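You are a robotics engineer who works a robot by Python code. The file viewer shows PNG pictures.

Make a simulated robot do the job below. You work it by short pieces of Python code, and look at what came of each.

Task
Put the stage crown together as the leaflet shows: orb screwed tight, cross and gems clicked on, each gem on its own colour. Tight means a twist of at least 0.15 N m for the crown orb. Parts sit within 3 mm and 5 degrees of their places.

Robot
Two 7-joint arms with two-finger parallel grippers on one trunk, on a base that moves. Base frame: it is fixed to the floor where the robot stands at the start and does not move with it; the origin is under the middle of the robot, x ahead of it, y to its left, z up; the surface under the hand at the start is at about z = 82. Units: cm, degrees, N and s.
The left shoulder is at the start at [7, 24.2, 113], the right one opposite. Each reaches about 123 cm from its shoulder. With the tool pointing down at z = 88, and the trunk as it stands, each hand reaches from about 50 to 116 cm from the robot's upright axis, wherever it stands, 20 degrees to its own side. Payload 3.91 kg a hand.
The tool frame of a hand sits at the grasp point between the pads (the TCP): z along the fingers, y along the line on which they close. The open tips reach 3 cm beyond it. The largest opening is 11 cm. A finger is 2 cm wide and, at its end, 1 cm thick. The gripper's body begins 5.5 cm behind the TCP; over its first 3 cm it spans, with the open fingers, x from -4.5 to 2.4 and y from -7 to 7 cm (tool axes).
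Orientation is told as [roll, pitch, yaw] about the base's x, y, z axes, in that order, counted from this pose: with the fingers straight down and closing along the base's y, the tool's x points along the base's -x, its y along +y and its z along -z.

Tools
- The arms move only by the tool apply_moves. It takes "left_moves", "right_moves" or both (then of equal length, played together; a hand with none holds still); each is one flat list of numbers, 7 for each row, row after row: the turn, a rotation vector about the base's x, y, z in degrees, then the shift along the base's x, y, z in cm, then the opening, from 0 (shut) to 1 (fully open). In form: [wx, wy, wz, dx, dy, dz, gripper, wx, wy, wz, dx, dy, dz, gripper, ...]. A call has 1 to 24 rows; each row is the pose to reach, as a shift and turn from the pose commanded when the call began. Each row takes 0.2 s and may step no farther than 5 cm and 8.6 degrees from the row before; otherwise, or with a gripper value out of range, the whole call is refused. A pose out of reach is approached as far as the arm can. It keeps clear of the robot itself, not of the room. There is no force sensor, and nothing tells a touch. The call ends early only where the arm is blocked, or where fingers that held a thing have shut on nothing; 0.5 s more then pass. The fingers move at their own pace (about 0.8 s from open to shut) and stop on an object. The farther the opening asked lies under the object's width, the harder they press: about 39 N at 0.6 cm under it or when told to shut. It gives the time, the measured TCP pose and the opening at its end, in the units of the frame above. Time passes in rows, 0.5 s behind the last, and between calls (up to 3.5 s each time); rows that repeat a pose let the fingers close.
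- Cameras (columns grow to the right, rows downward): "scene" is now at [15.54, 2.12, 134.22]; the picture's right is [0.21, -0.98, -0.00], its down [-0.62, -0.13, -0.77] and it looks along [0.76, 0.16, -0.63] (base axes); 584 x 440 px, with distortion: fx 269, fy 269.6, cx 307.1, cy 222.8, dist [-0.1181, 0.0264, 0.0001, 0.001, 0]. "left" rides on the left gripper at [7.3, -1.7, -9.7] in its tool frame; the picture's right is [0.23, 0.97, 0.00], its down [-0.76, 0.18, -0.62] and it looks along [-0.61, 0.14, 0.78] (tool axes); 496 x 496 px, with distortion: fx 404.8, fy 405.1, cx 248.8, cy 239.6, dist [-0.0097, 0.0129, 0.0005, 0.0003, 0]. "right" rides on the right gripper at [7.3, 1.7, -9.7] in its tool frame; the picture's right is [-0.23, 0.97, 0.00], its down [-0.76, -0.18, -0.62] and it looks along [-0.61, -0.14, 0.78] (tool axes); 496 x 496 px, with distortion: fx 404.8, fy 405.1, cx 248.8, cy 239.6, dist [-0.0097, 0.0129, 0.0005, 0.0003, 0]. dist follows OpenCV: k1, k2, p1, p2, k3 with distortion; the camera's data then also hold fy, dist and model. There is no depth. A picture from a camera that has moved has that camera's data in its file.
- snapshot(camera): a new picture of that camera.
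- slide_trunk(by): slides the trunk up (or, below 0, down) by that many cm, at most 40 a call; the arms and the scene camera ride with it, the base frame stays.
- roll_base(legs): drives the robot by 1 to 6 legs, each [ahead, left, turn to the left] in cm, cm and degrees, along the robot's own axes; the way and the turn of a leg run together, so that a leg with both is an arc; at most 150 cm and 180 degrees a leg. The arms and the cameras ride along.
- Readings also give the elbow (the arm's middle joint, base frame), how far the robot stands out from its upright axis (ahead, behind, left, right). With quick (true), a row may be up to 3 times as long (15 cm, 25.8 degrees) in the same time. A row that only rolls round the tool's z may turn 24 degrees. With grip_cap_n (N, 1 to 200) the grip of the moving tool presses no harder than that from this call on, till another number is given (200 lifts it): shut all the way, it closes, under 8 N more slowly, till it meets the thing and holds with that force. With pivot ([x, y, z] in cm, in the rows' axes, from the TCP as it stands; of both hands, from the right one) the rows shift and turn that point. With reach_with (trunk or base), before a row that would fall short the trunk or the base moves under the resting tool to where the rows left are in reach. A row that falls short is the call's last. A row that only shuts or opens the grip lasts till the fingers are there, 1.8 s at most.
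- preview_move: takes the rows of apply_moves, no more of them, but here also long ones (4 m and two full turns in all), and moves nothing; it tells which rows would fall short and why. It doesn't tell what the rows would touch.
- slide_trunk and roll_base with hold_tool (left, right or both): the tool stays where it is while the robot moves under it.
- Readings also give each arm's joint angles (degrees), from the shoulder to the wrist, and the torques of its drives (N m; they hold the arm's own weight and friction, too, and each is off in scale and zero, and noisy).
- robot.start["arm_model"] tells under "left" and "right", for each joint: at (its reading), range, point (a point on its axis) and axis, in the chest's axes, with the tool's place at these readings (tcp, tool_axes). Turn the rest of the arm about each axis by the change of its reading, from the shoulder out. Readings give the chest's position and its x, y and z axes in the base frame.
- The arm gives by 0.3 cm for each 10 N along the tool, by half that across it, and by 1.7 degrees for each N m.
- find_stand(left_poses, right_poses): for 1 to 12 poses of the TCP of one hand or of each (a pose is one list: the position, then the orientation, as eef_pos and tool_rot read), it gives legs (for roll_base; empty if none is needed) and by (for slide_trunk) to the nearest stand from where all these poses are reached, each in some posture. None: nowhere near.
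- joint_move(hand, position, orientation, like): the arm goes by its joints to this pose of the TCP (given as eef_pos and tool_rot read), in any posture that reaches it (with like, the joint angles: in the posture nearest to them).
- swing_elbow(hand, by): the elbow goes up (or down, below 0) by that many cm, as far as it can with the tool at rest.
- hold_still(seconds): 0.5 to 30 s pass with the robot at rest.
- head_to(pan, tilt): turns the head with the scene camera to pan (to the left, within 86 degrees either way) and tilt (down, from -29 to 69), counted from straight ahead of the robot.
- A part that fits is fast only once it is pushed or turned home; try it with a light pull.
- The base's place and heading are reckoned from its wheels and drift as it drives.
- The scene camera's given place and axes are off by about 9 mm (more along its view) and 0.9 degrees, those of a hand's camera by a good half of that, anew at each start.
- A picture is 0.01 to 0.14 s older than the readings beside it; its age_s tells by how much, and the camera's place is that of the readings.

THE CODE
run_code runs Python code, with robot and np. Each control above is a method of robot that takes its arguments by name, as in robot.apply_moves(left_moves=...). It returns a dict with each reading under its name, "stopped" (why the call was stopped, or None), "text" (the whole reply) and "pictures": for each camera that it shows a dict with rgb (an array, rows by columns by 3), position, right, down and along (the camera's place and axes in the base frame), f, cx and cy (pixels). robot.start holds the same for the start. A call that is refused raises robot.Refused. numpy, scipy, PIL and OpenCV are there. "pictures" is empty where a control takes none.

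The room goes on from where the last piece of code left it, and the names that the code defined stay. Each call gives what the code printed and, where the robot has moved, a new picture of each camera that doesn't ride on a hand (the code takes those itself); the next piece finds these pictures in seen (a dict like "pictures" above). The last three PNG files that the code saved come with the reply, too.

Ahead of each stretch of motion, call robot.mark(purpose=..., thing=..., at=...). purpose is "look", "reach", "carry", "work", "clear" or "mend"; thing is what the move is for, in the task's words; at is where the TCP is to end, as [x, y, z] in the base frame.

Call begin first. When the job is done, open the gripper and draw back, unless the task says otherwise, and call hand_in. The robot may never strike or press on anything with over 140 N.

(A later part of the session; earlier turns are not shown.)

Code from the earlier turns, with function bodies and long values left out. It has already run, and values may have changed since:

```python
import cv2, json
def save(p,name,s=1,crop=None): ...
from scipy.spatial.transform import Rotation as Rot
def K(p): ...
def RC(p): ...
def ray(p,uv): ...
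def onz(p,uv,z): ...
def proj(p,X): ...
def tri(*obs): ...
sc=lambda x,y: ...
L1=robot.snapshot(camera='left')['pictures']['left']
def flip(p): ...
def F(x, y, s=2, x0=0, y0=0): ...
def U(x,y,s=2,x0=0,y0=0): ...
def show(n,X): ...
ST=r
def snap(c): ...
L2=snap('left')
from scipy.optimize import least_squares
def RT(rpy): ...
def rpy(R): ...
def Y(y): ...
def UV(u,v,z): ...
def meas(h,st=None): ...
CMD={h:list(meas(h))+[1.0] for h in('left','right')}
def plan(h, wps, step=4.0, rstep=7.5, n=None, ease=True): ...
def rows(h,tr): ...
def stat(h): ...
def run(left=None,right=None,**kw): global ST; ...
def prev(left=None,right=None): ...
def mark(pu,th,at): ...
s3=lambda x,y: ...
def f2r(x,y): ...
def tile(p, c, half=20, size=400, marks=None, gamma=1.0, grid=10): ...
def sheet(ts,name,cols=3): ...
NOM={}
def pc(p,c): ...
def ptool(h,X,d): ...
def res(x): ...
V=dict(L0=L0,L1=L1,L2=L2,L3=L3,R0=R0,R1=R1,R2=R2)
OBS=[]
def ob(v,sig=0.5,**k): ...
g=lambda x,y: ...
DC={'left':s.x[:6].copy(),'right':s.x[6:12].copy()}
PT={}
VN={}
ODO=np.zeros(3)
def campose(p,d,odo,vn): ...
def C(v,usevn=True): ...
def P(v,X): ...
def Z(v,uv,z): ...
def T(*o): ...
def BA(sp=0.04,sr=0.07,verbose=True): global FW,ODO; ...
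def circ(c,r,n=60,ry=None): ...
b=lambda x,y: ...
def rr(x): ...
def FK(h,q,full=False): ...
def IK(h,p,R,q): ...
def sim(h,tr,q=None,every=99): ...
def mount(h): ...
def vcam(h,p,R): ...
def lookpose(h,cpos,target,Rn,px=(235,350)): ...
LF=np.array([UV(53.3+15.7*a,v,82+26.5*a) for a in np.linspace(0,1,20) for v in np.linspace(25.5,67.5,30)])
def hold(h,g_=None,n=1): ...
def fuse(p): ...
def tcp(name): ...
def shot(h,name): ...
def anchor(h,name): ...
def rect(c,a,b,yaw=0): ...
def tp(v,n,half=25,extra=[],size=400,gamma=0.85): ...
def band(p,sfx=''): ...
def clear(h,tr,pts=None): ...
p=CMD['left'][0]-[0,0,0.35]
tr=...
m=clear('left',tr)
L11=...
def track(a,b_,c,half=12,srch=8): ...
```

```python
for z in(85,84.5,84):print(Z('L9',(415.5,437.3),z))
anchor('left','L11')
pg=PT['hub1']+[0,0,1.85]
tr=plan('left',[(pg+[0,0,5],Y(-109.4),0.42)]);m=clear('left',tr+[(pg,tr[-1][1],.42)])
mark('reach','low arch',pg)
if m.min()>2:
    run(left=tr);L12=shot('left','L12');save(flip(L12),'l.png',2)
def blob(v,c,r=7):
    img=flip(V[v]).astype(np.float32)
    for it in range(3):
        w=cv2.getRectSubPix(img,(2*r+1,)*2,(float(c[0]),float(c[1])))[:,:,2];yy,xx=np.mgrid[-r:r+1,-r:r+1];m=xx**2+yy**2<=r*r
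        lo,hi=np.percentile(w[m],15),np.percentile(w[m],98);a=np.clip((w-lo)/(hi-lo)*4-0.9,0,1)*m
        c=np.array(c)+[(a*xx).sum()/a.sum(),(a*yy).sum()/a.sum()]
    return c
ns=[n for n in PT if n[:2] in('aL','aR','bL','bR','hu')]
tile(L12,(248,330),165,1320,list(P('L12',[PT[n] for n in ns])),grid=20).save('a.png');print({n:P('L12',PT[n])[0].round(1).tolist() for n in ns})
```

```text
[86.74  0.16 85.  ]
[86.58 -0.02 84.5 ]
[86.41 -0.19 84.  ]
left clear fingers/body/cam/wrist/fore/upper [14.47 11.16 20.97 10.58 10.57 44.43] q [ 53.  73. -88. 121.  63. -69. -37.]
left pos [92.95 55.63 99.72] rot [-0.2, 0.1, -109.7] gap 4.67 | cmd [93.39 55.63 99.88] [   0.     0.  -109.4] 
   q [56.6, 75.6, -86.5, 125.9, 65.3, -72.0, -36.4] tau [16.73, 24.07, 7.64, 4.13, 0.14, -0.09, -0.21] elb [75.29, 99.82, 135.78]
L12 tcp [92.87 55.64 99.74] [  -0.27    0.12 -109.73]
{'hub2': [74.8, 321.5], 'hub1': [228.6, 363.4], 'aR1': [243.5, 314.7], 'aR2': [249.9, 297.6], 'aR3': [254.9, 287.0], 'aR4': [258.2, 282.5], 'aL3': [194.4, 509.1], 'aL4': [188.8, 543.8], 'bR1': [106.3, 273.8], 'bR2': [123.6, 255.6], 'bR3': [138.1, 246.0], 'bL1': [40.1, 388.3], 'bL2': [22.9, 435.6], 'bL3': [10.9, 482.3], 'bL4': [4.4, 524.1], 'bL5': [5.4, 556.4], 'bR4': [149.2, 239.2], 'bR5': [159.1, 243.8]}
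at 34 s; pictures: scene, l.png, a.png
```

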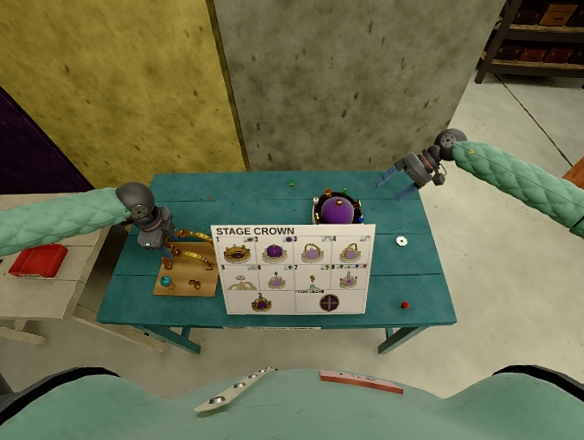

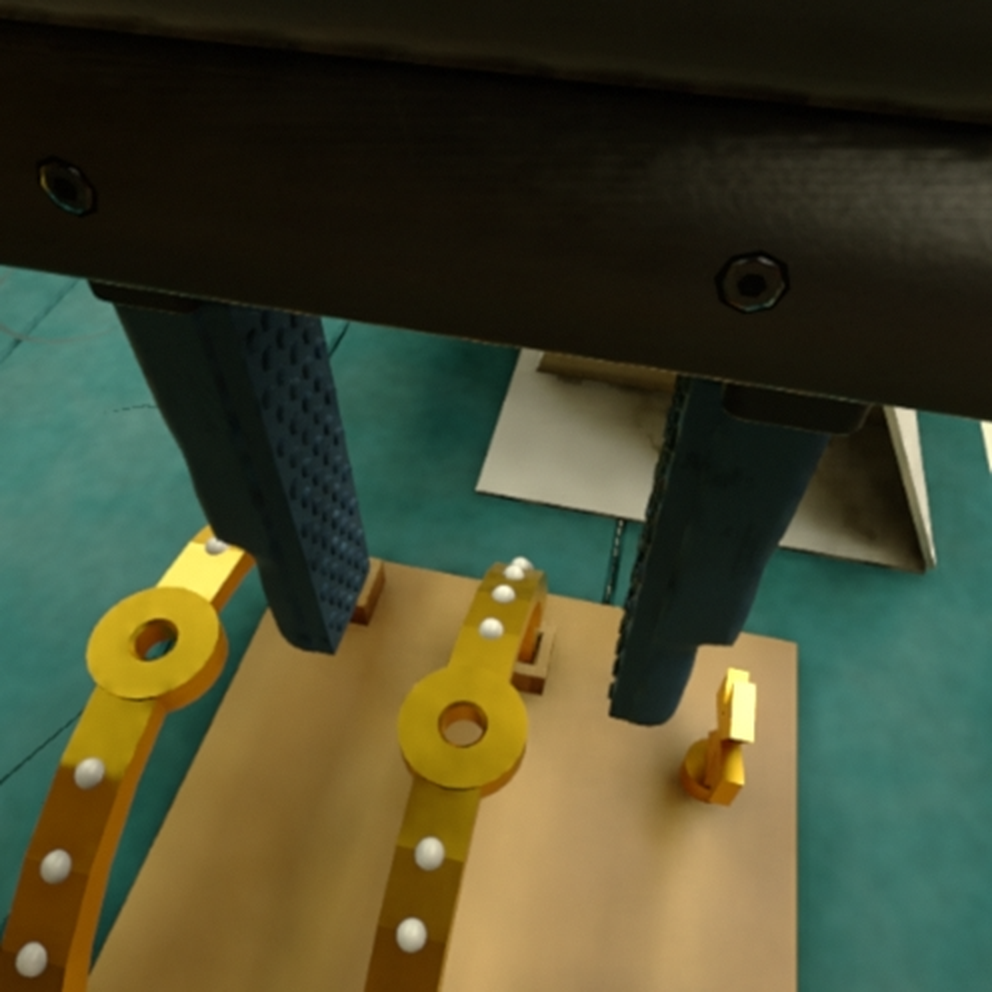

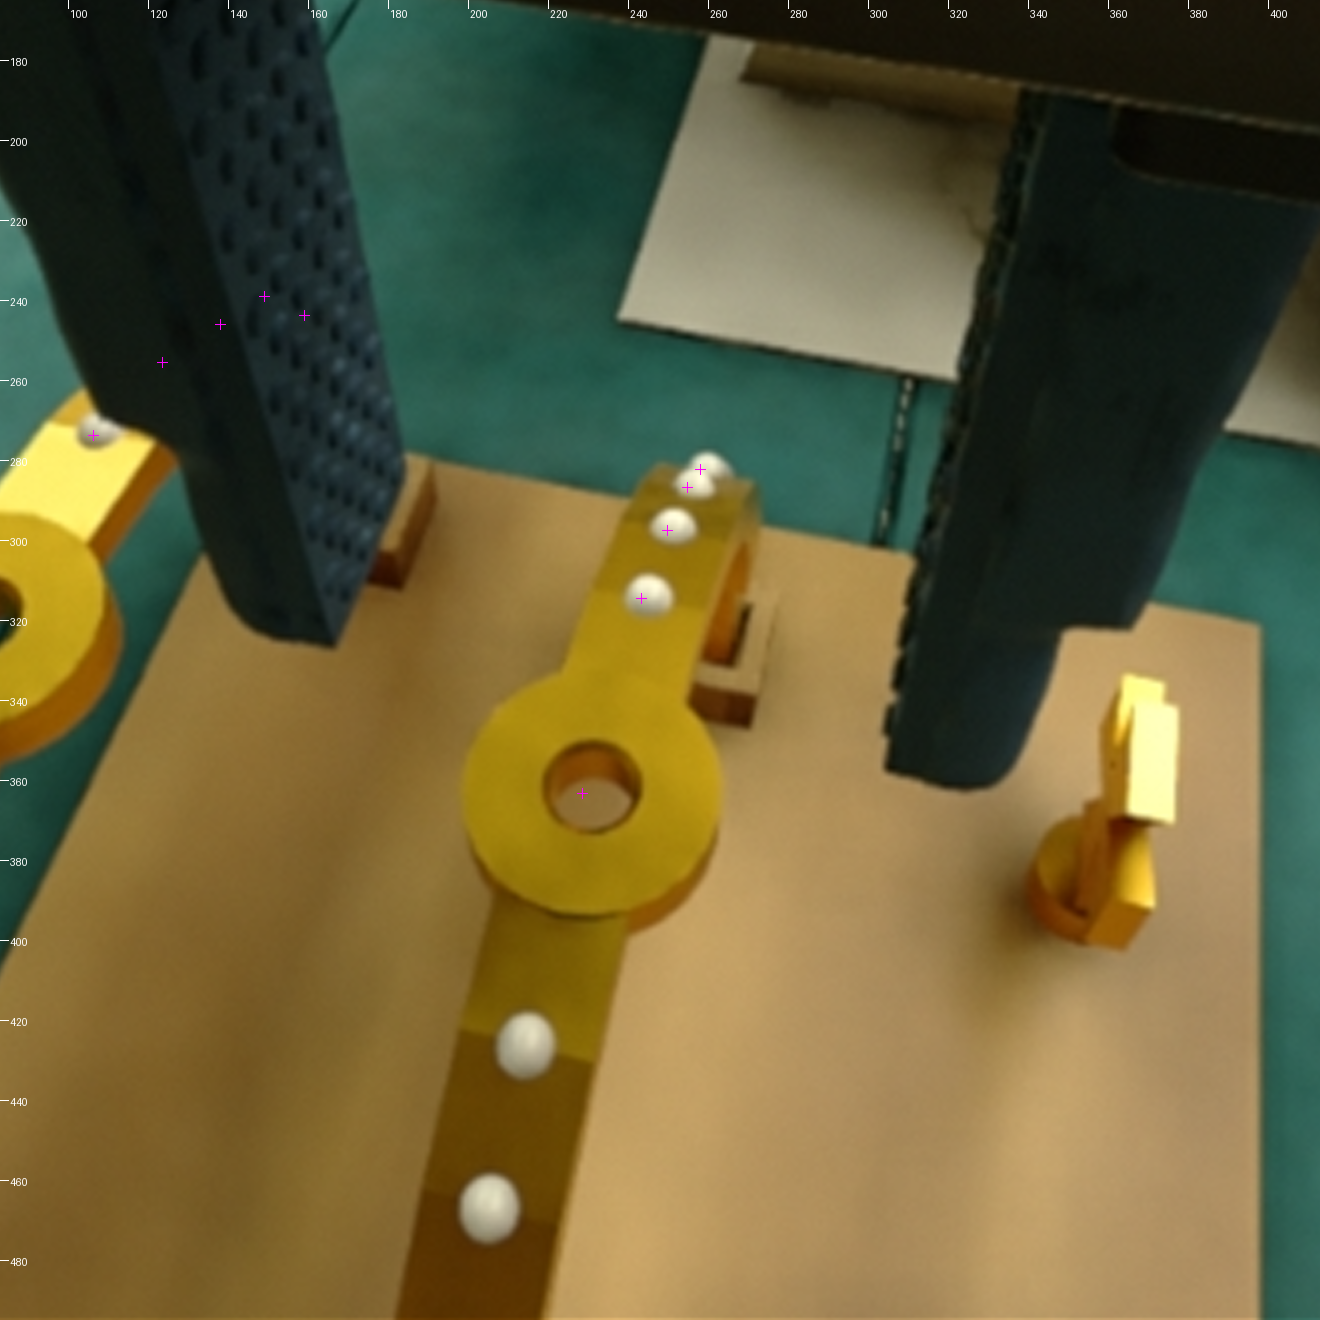

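```python
r=robot.snapshot(camera='left');print(r['text'],r['taken']);p=r['pictures']['left'];p['cam']='left';V['tmp']=p
print(p['position'],L12['raw'][0],track('L12','tmp',(231,362),20),track('L12','tmp',(398,322)))
ob('L12',hub1=(231.0,361.6),hub2=(77.6,319.3),aR1=(245.1,313.8),aR2=(251.2,296.4),aL1=(214.4,426.2),aL2=(205.3,466.9),bL1=blob('L12',(44.5,386),11),bL2=blob('L12',(27.7,432.5),11),bL3=blob('L12',(15.5,479.5),11),lfB=(236.9,244.8))
ob('L11',lfB=(255.8,254.6));ob('L12',0.8,bdFR=(398.3,321.3));ob('L1',0.8,bdFR=(192.3,359.8))
print(OBS[-7:])
def symm(a,hub):
    def f(p):
        o=[]
        for i in range(1,7):
            if a+'L%d'%i in p and a+'R%d'%i in p:
                l,r_=p[a+'L%d'%i],p[a+'R%d'%i];o+=[l[2]-r_[2],*((l+r_)/2-p[hub])[:2]]
        return np.array(o)/0.07
    return f
EXTRA=[band,symm('a','hub1'),symm('b','hub2')]
BA(0.05,0.08,verbose=[n for n in {o[1] for o in OBS} if n[:2] in('aL','aR','bL','bR','hu','bd','lf')])
for a in 'ab':
    X=np.array([PT[n] for n in PT if n[:2] in(a+'L',a+'R')]);u_,s__,vt=np.linalg.svd(X-X.mean(0));n_=vt[2]*np.sign(vt[2][0]);print(a,n_,np.degrees(np.arctan2(n_[1],n_[0])),np.degrees(n_[2]),s__)
print(tcp('L12')[0],rpy(tcp('L12')[1]))
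```

```text
taken 
[ 93.72  63.03 109.45] [ 93.72  63.03 109.45] (array([ 0.01, -0.  ]), np.float32(0.9985533)) (array([-0.01,  0.01]), np.float32(0.99945444))
[('L12', 'bL1', array([ 44.27, 385.33]), 0.5), ('L12', 'bL2', array([ 27.48, 432.34]), 0.5), ('L12', 'bL3', array([ 15.39, 479.22]), 0.5), ('L12', 'lfB', array([236.9, 244.8]), 0.5), ('L11', 'lfB', array([255.8, 254.6]), 0.5), ('L12', 'bdFR', array([398.3, 321.3]), 0.8), ('L1', 'bdFR', array([192.3, 359.8]), 0.8)]
hub2 [99.93 53.26 93.67] +- [0.04 0.05 0.09]
lfc [73.55 46.01 82.22] +- [0.39 0.27 0.89]
hub1 [93.34 55.59 92.97] +- [0.05 0.05 0.11]
aR1 [92.47 53.09 92.64] +- [0.05 0.06 0.11]
aR2 [92.01 51.77 92.06] +- [0.05 0.06 0.11]
aR3 [91.57 50.61 91.28] +- [0.07 0.07 0.12]
aR4 [91.25 49.62 90.27] +- [0.07 0.07 0.12]
aL3 [95.1  60.55 91.26] +- [0.06 0.06 0.12]
aL4 [95.43 61.53 90.26] +- [0.06 0.06 0.12]
bR1 [98.97 50.48 93.33] +- [0.05 0.06 0.1 ]
bR2 [98.4  48.89 92.72] +- [0.05 0.06 0.11]
bR3 [97.91 47.5  91.82] +- [0.05 0.07 0.11]
bL1 [100.92  56.02  93.34] +- [0.05 0.05 0.09]
bL2 [101.46  57.6   92.72] +- [0.05 0.05 0.1 ]
bL3 [101.94  59.01  91.82] +- [0.05 0.05 0.1 ]
bL4 [102.36  60.2   90.79] +- [0.05 0.05 0.14]
bL5 [102.67  61.09  89.43] +- [0.05 0.05 0.14]
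bR4 [97.53 46.35 90.81] +- [0.07 0.07 0.15]
bR5 [97.18 45.5  89.44] +- [0.07 0.07 0.15]
aL1 [94.21 58.09 92.63] +- [0.05 0.05 0.12]
aL2 [94.66 59.39 92.05] +- [0.05 0.05 0.12]
bdFL [87.36 68.7  82.72] +- [0.13 0.08 0.22]
lfB [91.8  39.84 82.22] +- [0.08 0.19 0.25]
bdFR [80.43 48.98 82.67] +- [0.11 0.11 0.19]
DC [-0.28 -0.02  0.13 -0.76  0.25 -0.53 -0.64 -0.24 -0.63  0.24  0.27  0.4 ] 
sd [0.02 0.02 0.06 0.07 0.07 0.06 0.03 0.03 0.06 0.08 0.1  0.08] [0.97 0.07] [0.52 0.25 0.16] chi2 91.57953781196551 dof 199
  big R1 s3 [0.14 1.96]
a [ 0.94 -0.33  0.  ] -19.343140164050883 0.0791205061408466 [13.49  2.52  0.03]
b [ 0.94 -0.33 -0.01] -19.329522613405405 -0.33639751287058206 [19.45  4.39  0.03]
[92.92 55.7  99.75] [  -0.26    0.15 -109.68]
at 34 s; pictures: none, as the robot has not moved
```

```python
def anchor(h,name,rot=False):
    t,R=tcp(name);CMD[h][0]=t
    if rot: CMD[h][1]=R
anchor('left','L12',True)
pg=PT['hub1']+[0,0,1.85]
run(left=plan('left',[(pg+[0,0,2],Y(-109.35),None),(pg,None,None)],step=2))
L13=shot('left','L13');save(flip(L13),'l.png',2)
sheet([tp('L13','hub1',50),tp('L13','aL1'),tp('L13','aL2'),tp('L13','aR1'),tp('L13','hub2',50),tp('L13','bL2')],'a.png')
```

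```text
left pos [93.35 55.33 94.99] rot [0.2, 0.0, -109.1] gap 4.67 | cmd [93.34 55.59 94.82] [   0.      0.   -109.35] 
   q [53.5, 73.1, -87.5, 122.3, 61.8, -68.7, -35.5] tau [17.93, 26.86, 7.78, 5.06, 0.17, -0.07, -0.2] elb [76.01, 98.94, 134.17]
L13 tcp [93.3  55.45 94.99] [   0.16    0.12 -109.19]
L13 hub1 [239.9  306.69]
L13 aL1 [218.41 385.53]
L13 aL2 [206.25 438.04]
L13 aR1 [257.15 253.75]
L13 hub2 [ 45.56 254.58]
L13 bL2 [-26.96 391.4 ]
at 35 s; pictures: scene, l.png, a.png
```

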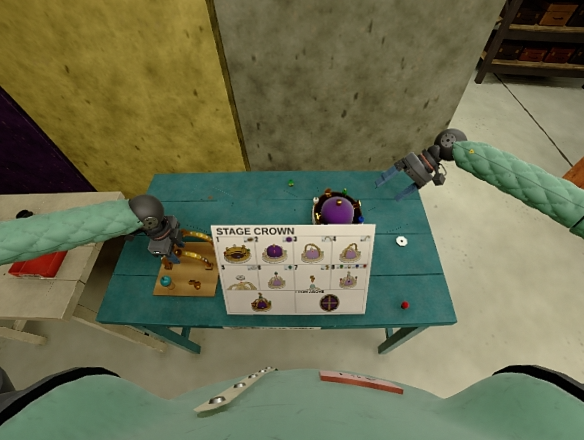

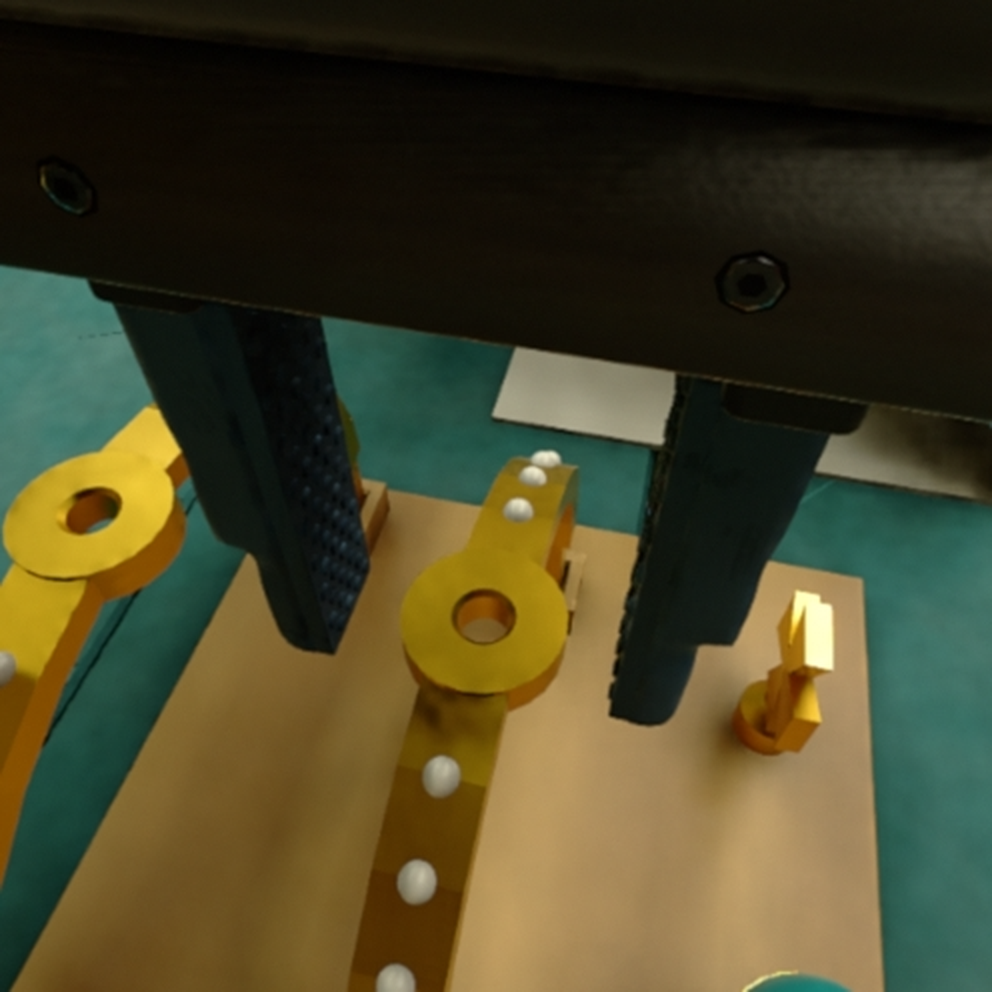

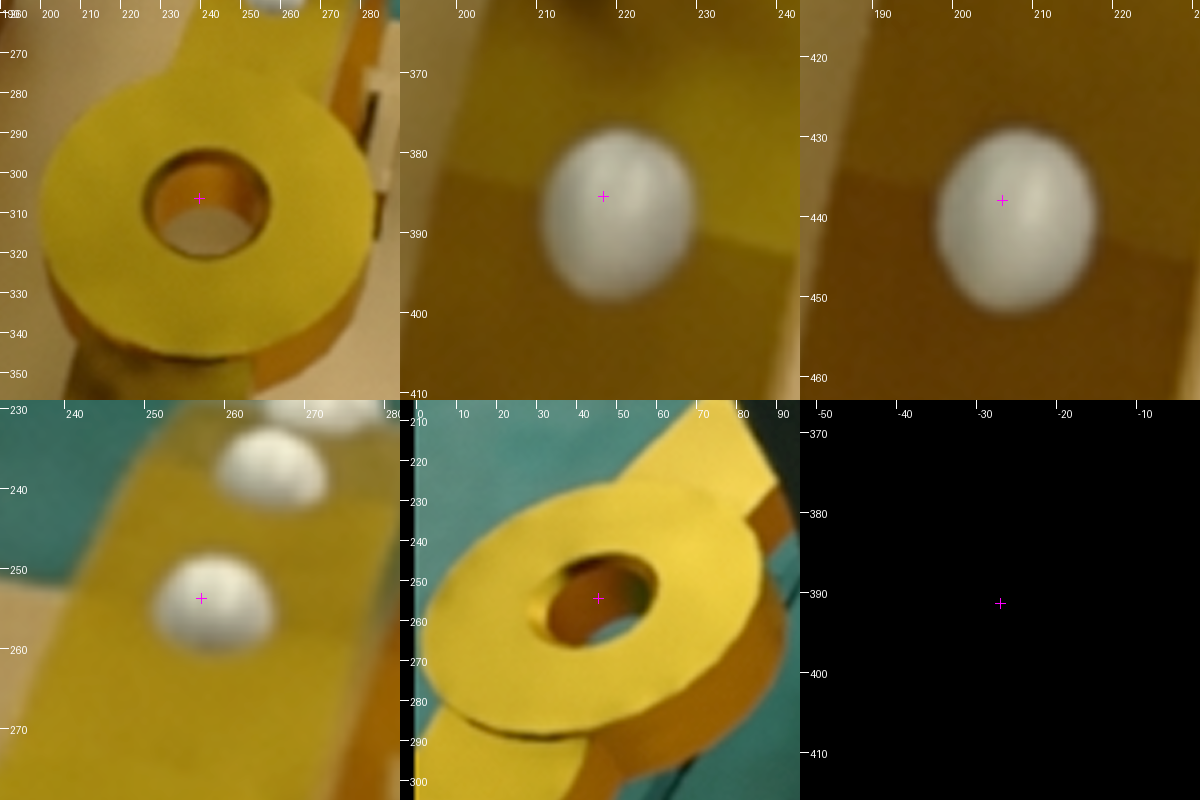

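```python
ob('L13',0.7,hub1=(241.6,307.7),aL1=(220.2,387.9),aL2=(207.9,440.5),aR1=(258.6,254.6),aR2=(266.0,237.8),hub2=(44.3,254.8))
BA(0.05,0.08,verbose=['hub1','hub2'])
def archmodel(a,hub,span):
    Q=Y(-109.34);M={n:Q.T@(PT[n]-PT[hub]) for n in PT if n[:2] in(a+'L',a+'R')};M['hub']=np.zeros(3)
    H=PT[hub][2]-82.68;M['fL']=np.array([span/2,0,H]);M['fR']=np.array([-span/2,0,H]);return M
MA=archmodel('a','hub1',14.32);MB=archmodel('b','hub2',16.85);print(MA,MB)
t,R=tcp('L13');print('hub in tool',R.T@(PT['hub1']-t),Rot.from_matrix(R.T@Y(-109.34)).as_rotvec(degrees=True))
anchor('left','L13',True)
run(left=hold('left',0))
L14=shot('left','L14')
print([track('L13','L14',c,14) for c in[(241.6,307.7),(220.2,387.9),(207.9,440.5),(258.6,254.6)]])
if 2.2<ST['left_finger_gap']<3:
    p0=CMD['left'][0].copy();CC=(PT['s1']+PT['s3'])/2*[1,1,0]
    pe=CC+[0,-0.18,86.45+12.3+1.2]
    tr=plan('left',[(p0+[0,0,2.5],None,None)],step=1.5)
    sv=list(CMD['left']);CMD['left']=list(tr[-1])
    tr+=plan('left',[(p0+[0,0,9],None,None),(p0+[2.2,-.8,13.2],None,None),(UV(83,78,108.5),Y(-107),None),(UV(90,56,108),Y(-98),None),(CC+[0.5,1.5,106.5],Y(-89.6),None),(pe+[0,0,4],Y(-89.43),None),(pe,None,None)],step=3.8)
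    CMD['left']=sv
    m=clear('left',tr);mark('carry','low arch',pe-[0,0,3.4])
    if m.min()>2:
        run(left=tr)
        L15=shot('left','L15');R15=shot('right','R15');save(flip(L15),'l.png',2);save(flip(R15),'r.png',2)
```

```text
hub2 [99.92 53.28 93.71] +- [0.04 0.05 0.08]
hub1 [93.32 55.61 92.98] +- [0.04 0.05 0.09]
DC [-0.27 -0.02  0.14 -0.75  0.24 -0.53 -0.64 -0.24 -0.62  0.24  0.27  0.4 ] 
sd [0.02 0.02 0.06 0.07 0.07 0.06 0.03 0.03 0.06 0.08 0.1  0.08] [0.97 0.07] [0.52 0.25 0.17] chi2 97.77639909224538 dof 211
  big R1 s3 [0.14 1.96]
{'aR1': array([-2.65,  0.01,  0.35]), 'aR2': array([-4.05,  0.01,  0.92]), 'aR3': array([-5.28, -0.01,  1.7 ]), 'aR4': array([-6.32,  0.01,  2.71]), 'aL3': array([5.27, 0.02, 1.72]), 'aL4': array([6.3 , 0.01, 2.72]), 'aL1': array([ 2.65, -0.01,  0.36]), 'aL2': array([ 4.03, -0.01,  0.93]), 'hub': array([0., 0., 0.]), 'fL': array([ 7.16,  0.  , 10.3 ]), 'fR': array([-7.16,  0.  , 10.3 ])} {'bR1': array([-2.94,  0.01,  0.37]), 'bR2': array([-4.63,  0.  ,  0.98]), 'bR3': array([-6.11,  0.  ,  1.88]), 'bL1': array([2.93, 0.02, 0.36]), 'bL2': array([4.6 , 0.  , 0.97]), 'bL3': array([ 6.09, -0.01,  1.88]), 'bL4': array([ 7.34, -0.01,  2.91]), 'bL5': array([ 8.28, -0.  ,  4.28]), 'bR4': array([-7.32,  0.02,  2.9 ]), 'bR5': array([-8.23, -0.02,  4.27]), 'hub': array([0., 0., 0.]), 'fL': array([ 8.43,  0.  , 11.03]), 'fR': array([-8.43,  0.  , 11.03])}
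hub in tool [ 0.2  -0.09  1.98] [ 0.16 -0.11  0.15]
left pos [93.4  55.22 95.05] rot [0.1, 0.0, -109.1] gap 2.7 | cmd [93.33 55.39 94.95] [   0.16    0.11 -109.19] 
   q [53.5, 73.1, -87.5, 122.2, 62.1, -68.8, -35.7] tau [18.29, 26.2, 8.1, 4.8, 0.22, -0.17, -0.23] elb [76.31, 99.0, 133.84]
L14 tcp [93.38 55.32 94.97] [   0.1     0.04 -109.2 ]
[(array([-3.21,  0.98]), np.float32(0.93354577)), (array([-3.98,  1.76]), np.float32(0.97049356)), (array([-3.78,  2.03]), np.float32(0.98682004)), (array([-2.93,  0.66]), np.float32(0.9855962))]
left clear fingers/body/cam/wrist/fore/upper [14.2  10.26 13.85 10.57  6.59  8.96] q [ 64.  15. -85.  89.  65. -88.   2.]
left pos [ 95.92   0.48 100.13] rot [0.1, 0.1, -89.3] gap 2.7 | cmd [95.5   0.36 99.95] [  0.     0.   -89.43] 
   q [65.1, 16.3, -85.2, 90.5, 65.4, -87.5, 3.5] tau [36.6, -1.03, 10.3, 5.37, 0.3, -0.23, -0.23] elb [94.27, 51.04, 123.55]
L15 tcp [ 95.93   0.45 100.03] [  0.15   0.06 -89.37]
R15 tcp [ 86.06 -12.58 104.82] [45.3   2.04 -7.04]
at 42 s; pictures: scene, l.png, r.png
```

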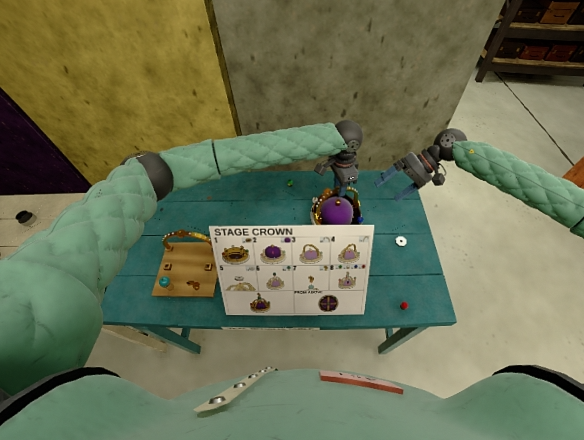

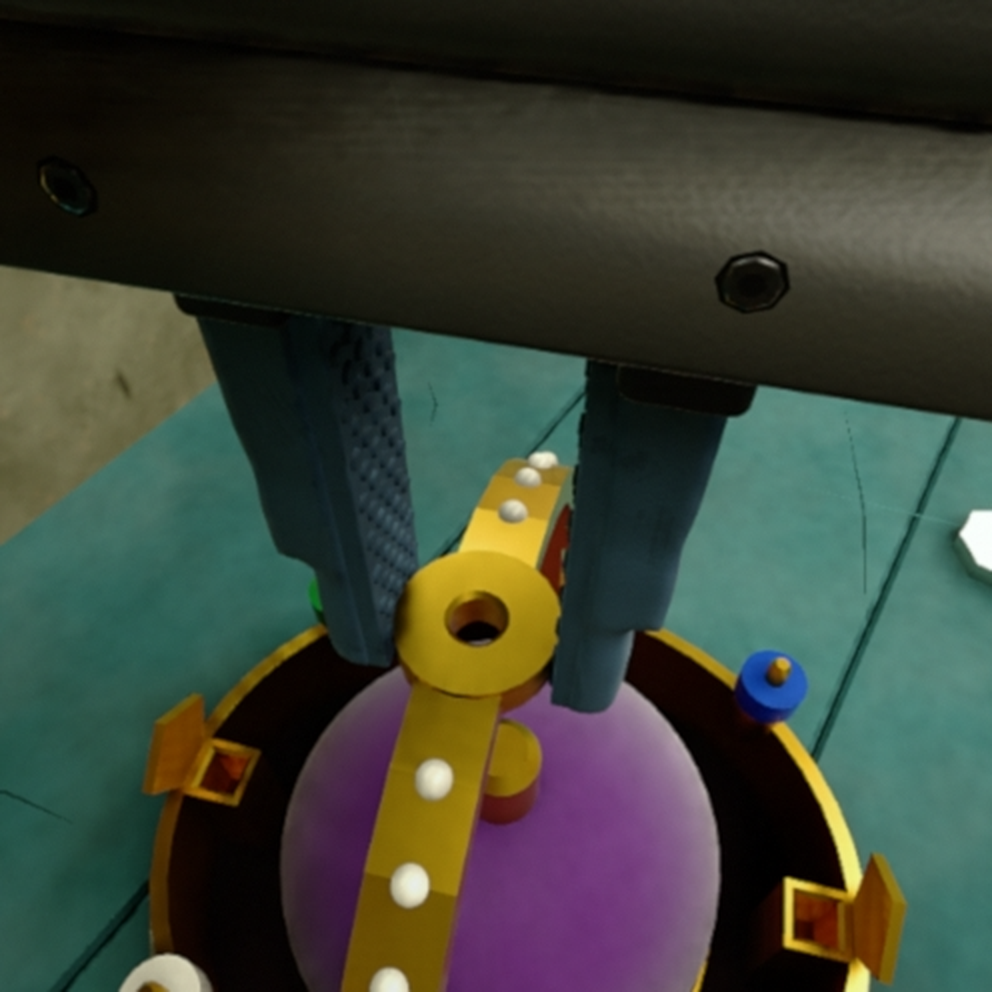

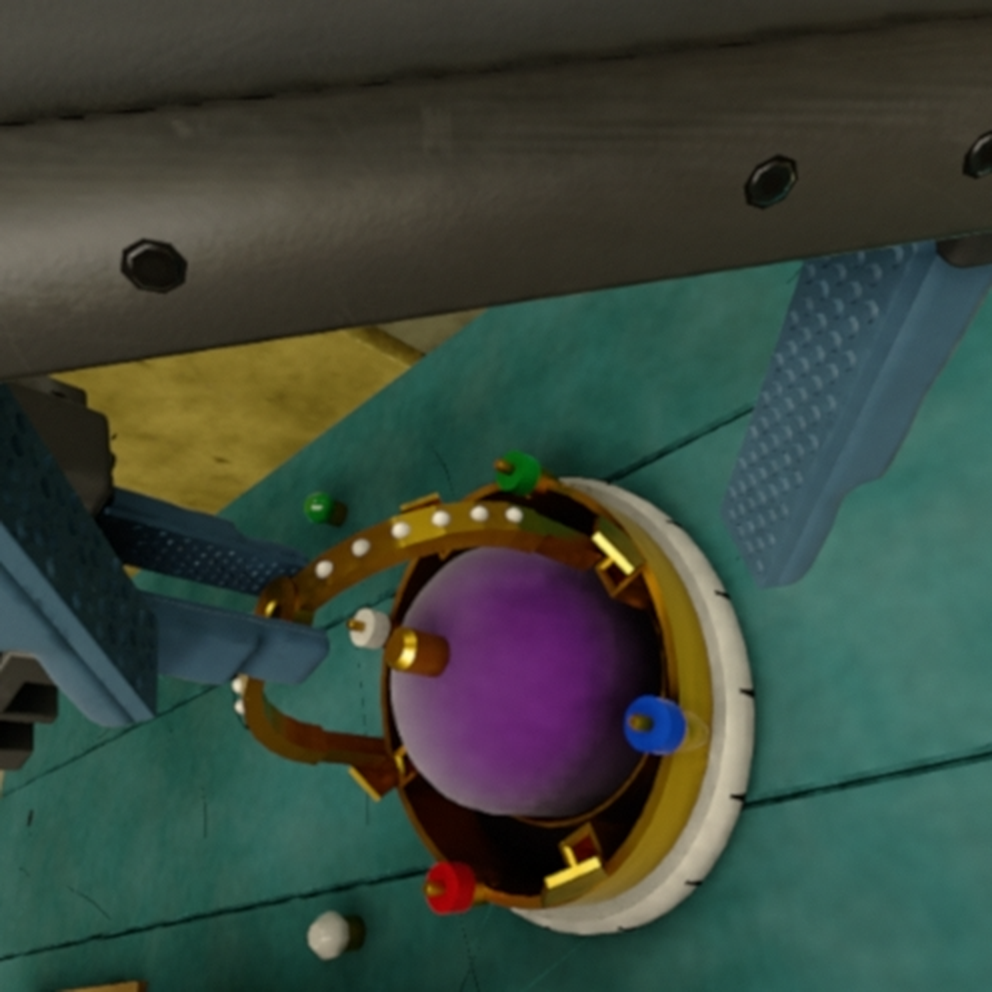

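```python
def xfer(a,b_,n,uv=None,half=12,srch=7,normal=(0,0,1),X=None,add=True,minc=0.75,sig=0.6):
    # carry a planar mark from view a to view b by homography and correlation
    X=PT[n] if X is None else X
    if uv is None: uv=[o[2] for o in OBS if o[0]==a and o[1]==n][-1]
    sq=X+np.array([[1,0,0],[0,1,0],[-1,0,0],[0,-1,0]])*0.8
    pa=P(a,sq)+(uv-P(a,X)[0]);cb=P(b_,X)[0];pb=P(b_,sq)-cb+half
    H=cv2.getPerspectiveTransform(pa.astype(np.float32),pb.astype(np.float32))
    t=cv2.warpPerspective(flip(V[a]).astype(np.float32),H,(2*half+1,)*2,flags=cv2.INTER_LINEAR)
    w=cv2.getRectSubPix(flip(V[b_]).astype(np.float32),(2*(half+srch)+1,)*2,(float(cb[0]),float(cb[1])))
    m=cv2.matchTemplate(w,t,cv2.TM_CCOEFF_NORMED);y,x=np.unravel_index(m.argmax(),m.shape);x=np.clip(x,1,2*srch-1);y=np.clip(y,1,2*srch-1)
    dx=(m[y,x-1]-m[y,x+1])/(2*(m[y,x-1]-2*m[y,x]+m[y,x+1]));dy=(m[y-1,x]-m[y+1,x])/(2*(m[y-1,x]-2*m[y,x]+m[y+1,x]))
    d=np.array([x+dx-srch,y+dy-srch]);print(b_,n,cb+d,'d',d,round(float(m.max()),2))
    if add and m.max()>minc: OBS.append((b_,n,cb+d,sig))
    return cb+d
def locate(v,sp=0.05,sr=0.08):
    O=[o for o in OBS if o[0]==v and o[1] in PT]
    def f(x):
        t,R=campose(V[v],DC[V[v]['cam']],ODO,x)
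        return np.r_[np.concatenate([(pc(V[v],(PT[n]-t)@R)[0]-uv)/sg for _,n,uv,sg in O]),x/([sp]*3+[sr]*3)]
    s=least_squares(f,np.zeros(6));VN[v]=s.x;t,R=tcp(v);print(v,'vn',s.x,'res',s.fun[:-6],'tcp',t,rpy(R))
for n in('s1','s3','bset'):xfer('L9','L15',n,half=18)
for n in('rset','gset','bset','ggem','wgem'):xfer('R4','R15',n)
locate('L15');locate('R15')
t,R=tcp('L15');W={n:t+R@(x+[0.24,0,1.98]) for n,x in MA.items()}
ob_=[('L15',n,blob('L15',P('L15',W[n])[0],r_)) for n,r_ in(('aL1',15),('aL2',15),('aR1',10))]+[('R15',n,blob('R15',P('R15',W[n])[0],7)) for n in('aR1','aR2','aR3','aR4')]
d,_=track('L13','L15',(241.6,307.7),22);ob_.append(('L15','hub',np.array((241.6,307.7))+d));print(ob_)
def fitpose(M,ob_,t0,R0,sp=0.1,sr=1.0):
    def f(x):
        R=Rot.from_rotvec(x[3:],degrees=True).as_matrix()@R0
        return np.r_[np.concatenate([(P(v,t0+x[:3]+R@M[n])[0]-uv)/0.6 for v,n,uv in ob_]),x/([sp]*3+[sr]*3)]
    s=least_squares(f,np.zeros(6));print('fit',s.x,'+-',np.sqrt(np.diag(np.linalg.inv(s.jac.T@s.jac))),'res',s.fun[:-6])
    return t0+s.x[:3],Rot.from_rotvec(s.x[3:],degrees=True).as_matrix()@R0
ta,Ra=fitpose(MA,ob_,W['hub'],R);print(ta,rpy(Ra),ta+Ra@MA['fL'],PT['s4'],ta+Ra@MA['fR'],PT['s2'])
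ms=[P('R15',rect(ta+Ra@MA[f],.45,.45,.57)) for f in('fL','fR')]+[P('R15',rect(PT[f],.87,.87,.57)) for f in('s2','s4')]
sheet([tile(R15,(185,377),30,600,ms,gamma=.6),tile(R15,(290,277),30,600,ms,gamma=.6),tile(R15,(185,377),30,600,gamma=.6),tile(R15,(290,277),30,600,gamma=.6)],'a.png',2)
```

```text
L15 s1 [110.83 385.04] d [0.23 1.26] 0.94
L15 s3 [407.99 459.39] d [1.53 1.41] 0.95
L15 bset [386.83 339.54] d [1.06 1.65] 0.97
R15 rset [220.25 443.85] d [0.25 1.33] 0.99
R15 gset [255.36 234.64] d [0.88 0.33] 0.93
R15 bset [323.11 361.5 ] d [0.81 0.77] 0.96
R15 ggem [158.76 253.46] d [-0.18 -0.01] 0.95
R15 wgem [163.58 467.43] d [0.1  0.83] 1.0
L15 vn [ 0.04 -0.04 -0.   -0.05 -0.04  0.02] res [ 0.44 -0.03 -0.62  0.27 -0.15 -0.8 ] tcp [ 95.98   0.4  100.03] [  0.18   0.01 -89.36]
R15 vn [ 0.05  0.02 -0.   -0.01 -0.04 -0.01] res [ 0.15 -0.89 -0.81  0.26 -0.42 -0.03  0.67  0.69  0.17 -0.21] tcp [ 86.12 -12.57 104.82] [45.3   2.   -7.05]
[('L15', 'aL1', array([216.76, 389.13])), ('L15', 'aL2', array([204.69, 442.19])), ('L15', 'aR1', array([256.77, 254.72])), ('R15', 'aR1', array([161.5 , 283.98])), ('R15', 'aR2', array([179.67, 273.21])), ('R15', 'aR3', array([199.73, 264.49])), ('R15', 'aR4', array([219.73, 258.81])), ('L15', 'hub', array([239.45, 311.24]))]
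fit [-0.02  0.04  0.   -0.91  0.17 -0.44] +- [0.01 0.01 0.03 0.53 0.76 0.24] res [ 0.34  1.24 -0.29  0.73  0.23  0.67  0.87  0.99  0.82  0.24 -0.2   0.24 -0.18 -0.9  -0.66 -3.15]
[95.96  0.68 98.05] [  0.01  -0.89 -89.8 ] [95.94  7.68 87.65] [95.42  7.7  86.44] [95.99 -6.64 87.87] [95.57 -6.61 86.44]
at 42 s; pictures: a.png
```

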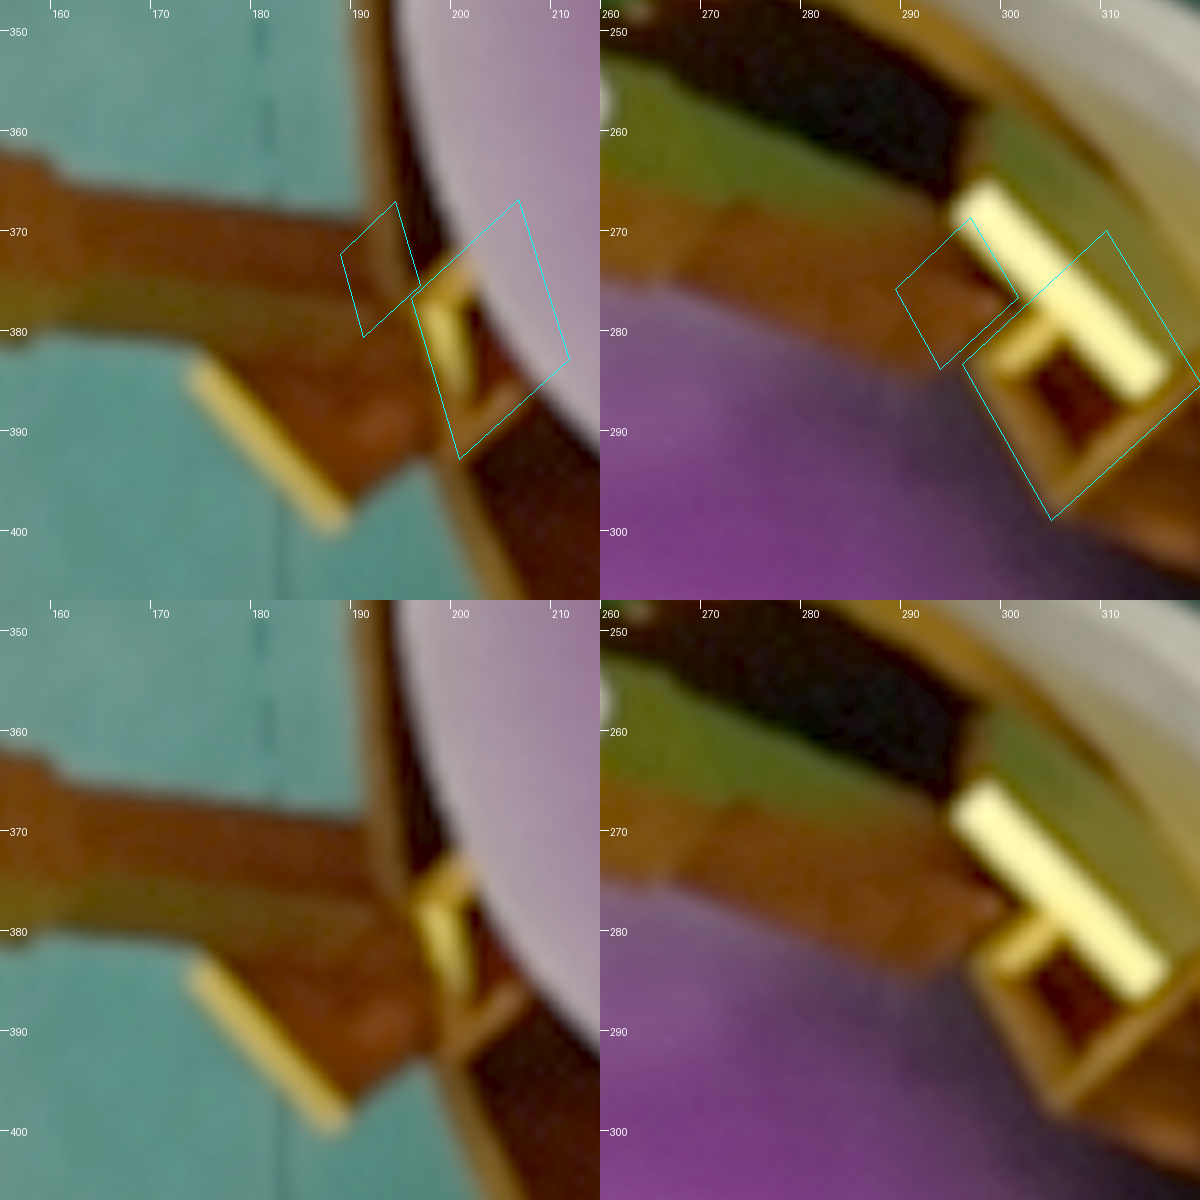

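```python
ob_[-1]=('L15','hub',np.array([238.4,308.9]))
ta,Ra=fitpose(MA,ob_,W['hub'],R,sr=0.5);print(ta,rpy(Ra),ta+Ra@MA['fL'],PT['s4'],ta+Ra@MA['fR'],PT['s2'])
HA=(R.T@(ta-t),R.T@Ra)
d=(PT['s4']+PT['s2'])/2-(ta+Ra@(MA['fL']+MA['fR'])/2);print(d)
anchor('left','L15');p0=CMD['left'][0].copy()
Rn=Rot.from_euler('z',0.25,degrees=True).as_matrix()@CMD['left'][1]
run(left=[(p0+d*[.8,.8,.35],Rn,0),(p0+d*[1,1,.65],Rn,0),(p0+d+[0,0,.15],Rn,0)])
L16=shot('left','L16');R16=shot('right','R16')
def locL(v,ns=('s1','s3','bset'),src='L9'):
    for n in ns:xfer(src,v,n,half=18)
    locate(v)
def locR(v,ns=('rset','gset','bset','ggem','wgem')):
    for n in ns:xfer('R4',v,n)
    locate(v)
locL('L16');locR('R16')
t,R=tcp('L16');ta=t+R@HA[0];Ra=R@HA[1];print(ta+Ra@MA['fL']-PT['s4'],ta+Ra@MA['fR']-PT['s2'])
ms=[P('R16',rect(ta+Ra@MA[f],.3,.3,.57)) for f in('fL','fR')]+[P('R16',rect(PT[f],.87,.87,.57)) for f in('s2','s4')]
sheet([tile(R16,(190,377),30,600,ms,gamma=.6),tile(R16,(295,280),30,600,ms,gamma=.6),tile(R16,(190,377),30,600,gamma=.6),tile(R16,(295,280),30,600,gamma=.6)],'a.png',2)
```

```text
fit [-0.02  0.04  0.05 -0.14  0.21 -0.18] +- [0.01 0.01 0.02 0.37 0.45 0.2 ] res [ 0.22 -0.09 -0.39  0.16 -0.67  0.36  0.42  0.66  0.59  0.04 -0.33  0.23 -0.35 -0.66  0.65 -0.54]
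[95.97  0.68 98.1 ] [ -0.02  -0.12 -89.53] [95.9   7.82 87.79] [95.42  7.7  86.44] [96.02 -6.5  87.82] [95.57 -6.61 86.44]
[-0.47 -0.11 -1.36]
left pos [95.41  0.4  98.76] rot [0.1, 0.1, -89.3] gap 2.7 | cmd [95.52  0.29 98.82] [  0.     0.   -89.18] 
   q [64.6, 16.2, -86.1, 90.4, 64.9, -86.5, 4.0] tau [36.16, -2.07, 10.06, 5.26, 0.18, -0.1, -0.25] elb [93.81, 51.04, 122.61]
L16 tcp [95.35  0.43 98.76] [  0.13   0.03 -89.33]
R16 tcp [ 86.07 -12.59 104.85] [45.3   2.03 -7.04]
L16 s1 [ 95.05 374.19] d [-0.03  1.1 ] 0.98
L16 s3 [403.61 450.44] d [1.36 0.9 ] 0.97
L16 bset [382.04 326.77] d [0.77 1.18] 0.98
L16 vn [ 0.03 -0.03 -0.01 -0.03 -0.03 -0.  ] res [ 0.54 -0.21 -0.71  0.43 -0.04 -0.61] tcp [95.39  0.39 98.76] [  0.16  -0.01 -89.34]
R16 rset [220.52 443.94] d [0.35 1.3 ] 0.99
R16 gset [255.61 234.89] d [0.97 0.32] 0.93
R16 bset [323.38 361.72] d [0.96 0.78] 0.96
R16 ggem [158.82 253.66] d [-0.27  0.02] 0.96
R16 wgem [163.9  467.54] d [0.25 0.84] 0.99
R16 vn [ 0.05  0.02  0.   -0.   -0.03 -0.02] res [ 0.15 -0.83 -0.86  0.27 -0.5  -0.06  0.91  0.65  0.05 -0.23] tcp [ 86.12 -12.58 104.85] [45.3   1.99 -7.06]
[-0.12  0.1   0.07] [-0.14  0.09  0.1 ]
at 43 s; pictures: scene, a.png
```

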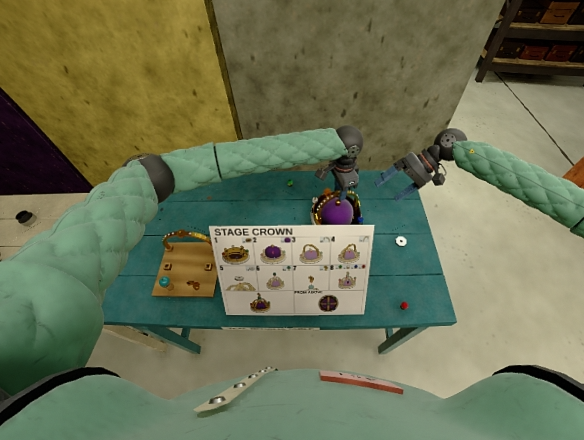

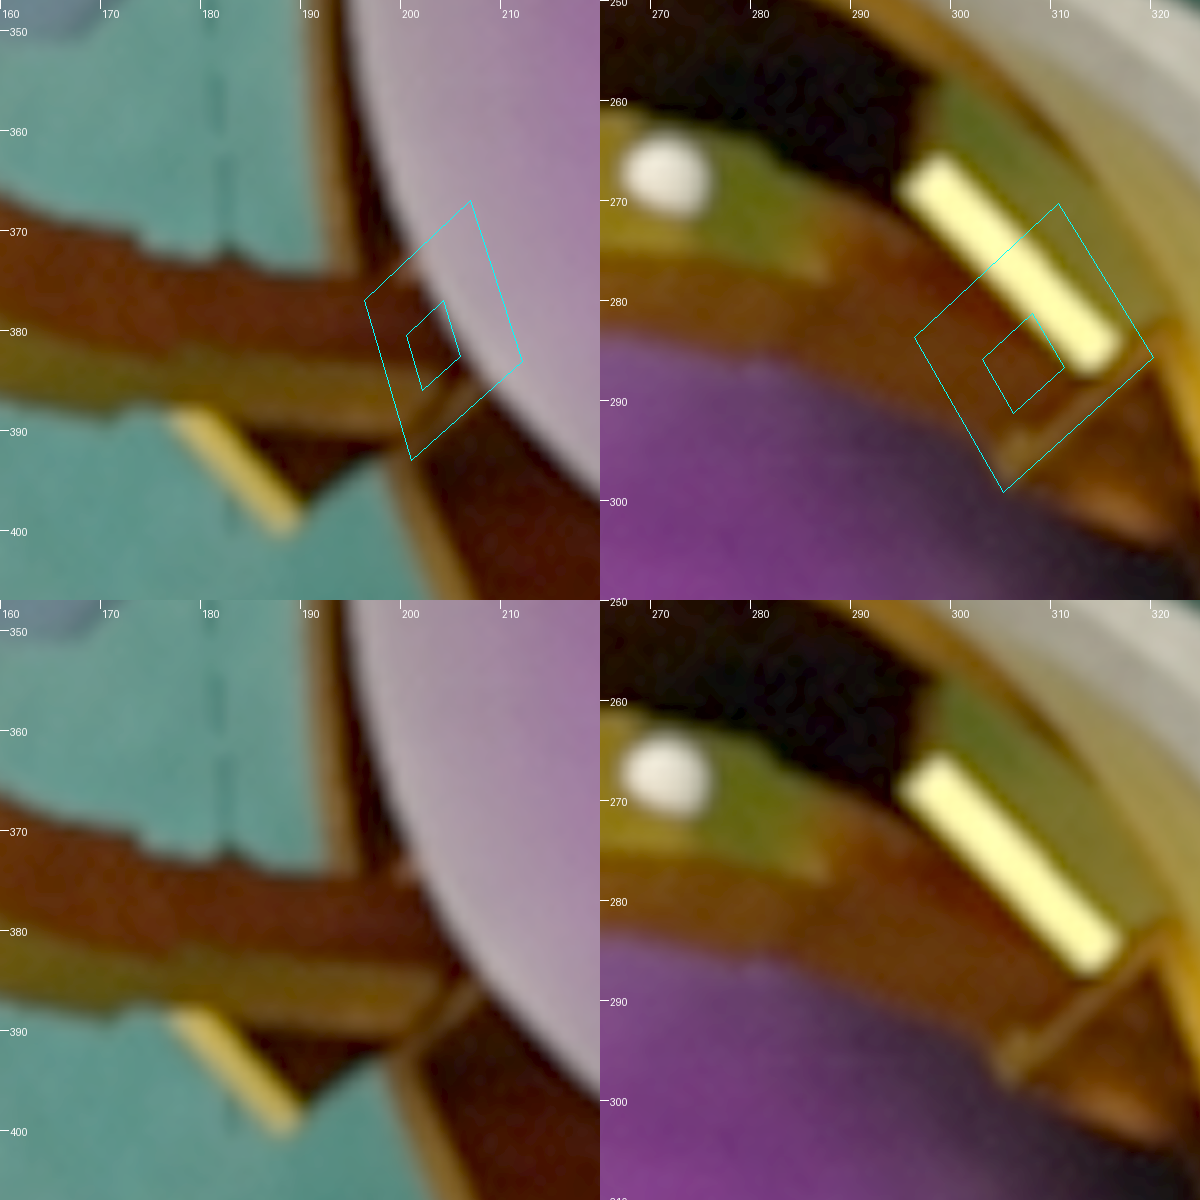

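```python
def force(h,tau0,st=None):
    st=st or ST;t,Rt,pts,axs=FK(h,st[h+'_joint angles'],True)
    J=np.cross(axs,(t+Rt[:,2]*3-pts)/100);dt=np.array(st[h+'_joint torques'])-np.array(tau0);w=np.array([1,1,1.5,2,5,5,5.])
    return -np.linalg.lstsq(J*w[:,None],dt*w,rcond=None)[0]
tau0=ST['left_joint torques']
anchor('left','L16');p0=CMD['left'][0].copy();Rn=CMD['left'][1]
run(left=[(p0+[.09,-.07,-z],Rn,0) for z in(0.4,1.0,1.6,2.1)])
print(force('left',tau0))
L17=shot('left','L17');R17=shot('right','R17');locL('L17');locR('R17')
t,R=tcp('L17');ta=t+R@HA[0];Ra=R@HA[1];print(ta+Ra@MA['fL']-PT['s4'],ta+Ra@MA['fR']-PT['s2'])
tile(R17,(250,340),110,1100,gamma=.65).save('a.png')
```

```text
left pos [95.42  0.24 96.68] rot [0.8, -0.1, -89.4] gap 2.7 | cmd [95.48  0.32 96.66] [  0.     0.   -89.18] 
   q [63.6, 15.7, -86.7, 89.0, 63.5, -85.3, 3.5] tau [35.27, -2.46, 9.61, 6.06, 0.84, -0.05, -0.26] elb [93.46, 50.67, 121.91]
[ 2.22 -0.29  0.03]
L17 tcp [95.37  0.26 96.62] [  0.71  -0.01 -89.42]
R17 tcp [ 86.06 -12.59 104.83] [45.31  2.03 -7.04]
L17 s1 [ 84.56 361.49] d [0.57 0.62] 0.97
L17 s3 [420.45 442.52] d [1.07 1.39] 0.97
L17 bset [394.91 308.91] d [1.07 1.48] 0.99
L17 vn [ 0.04 -0.03  0.01 -0.03 -0.02  0.05] res [ 0.06  0.43 -0.12 -0.08 -0.27 -0.76] tcp [95.41  0.22 96.63] [  0.73  -0.04 -89.38]
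R17 rset [220.23 443.8 ] d [0.26 1.29] 0.99
R17 gset [255.34 234.69] d [0.89 0.28] 0.92
R17 bset [323.06 361.5 ] d [0.87 0.74] 0.95
R17 ggem [158.74 253.51] d [-0.21 -0.03] 0.96
R17 wgem [163.66 467.38] d [0.17 0.78] 1.0
R17 vn [ 0.05  0.02 -0.   -0.01 -0.03 -0.01] res [ 0.19 -0.88 -0.8   0.28 -0.46 -0.04  0.74  0.68  0.1  -0.19] tcp [ 86.11 -12.58 104.83] [45.3   2.   -7.05]
[ 0.03 -0.07 -2.06] [-0.   -0.08 -2.01]
at 44 s; pictures: scene, a.png
```

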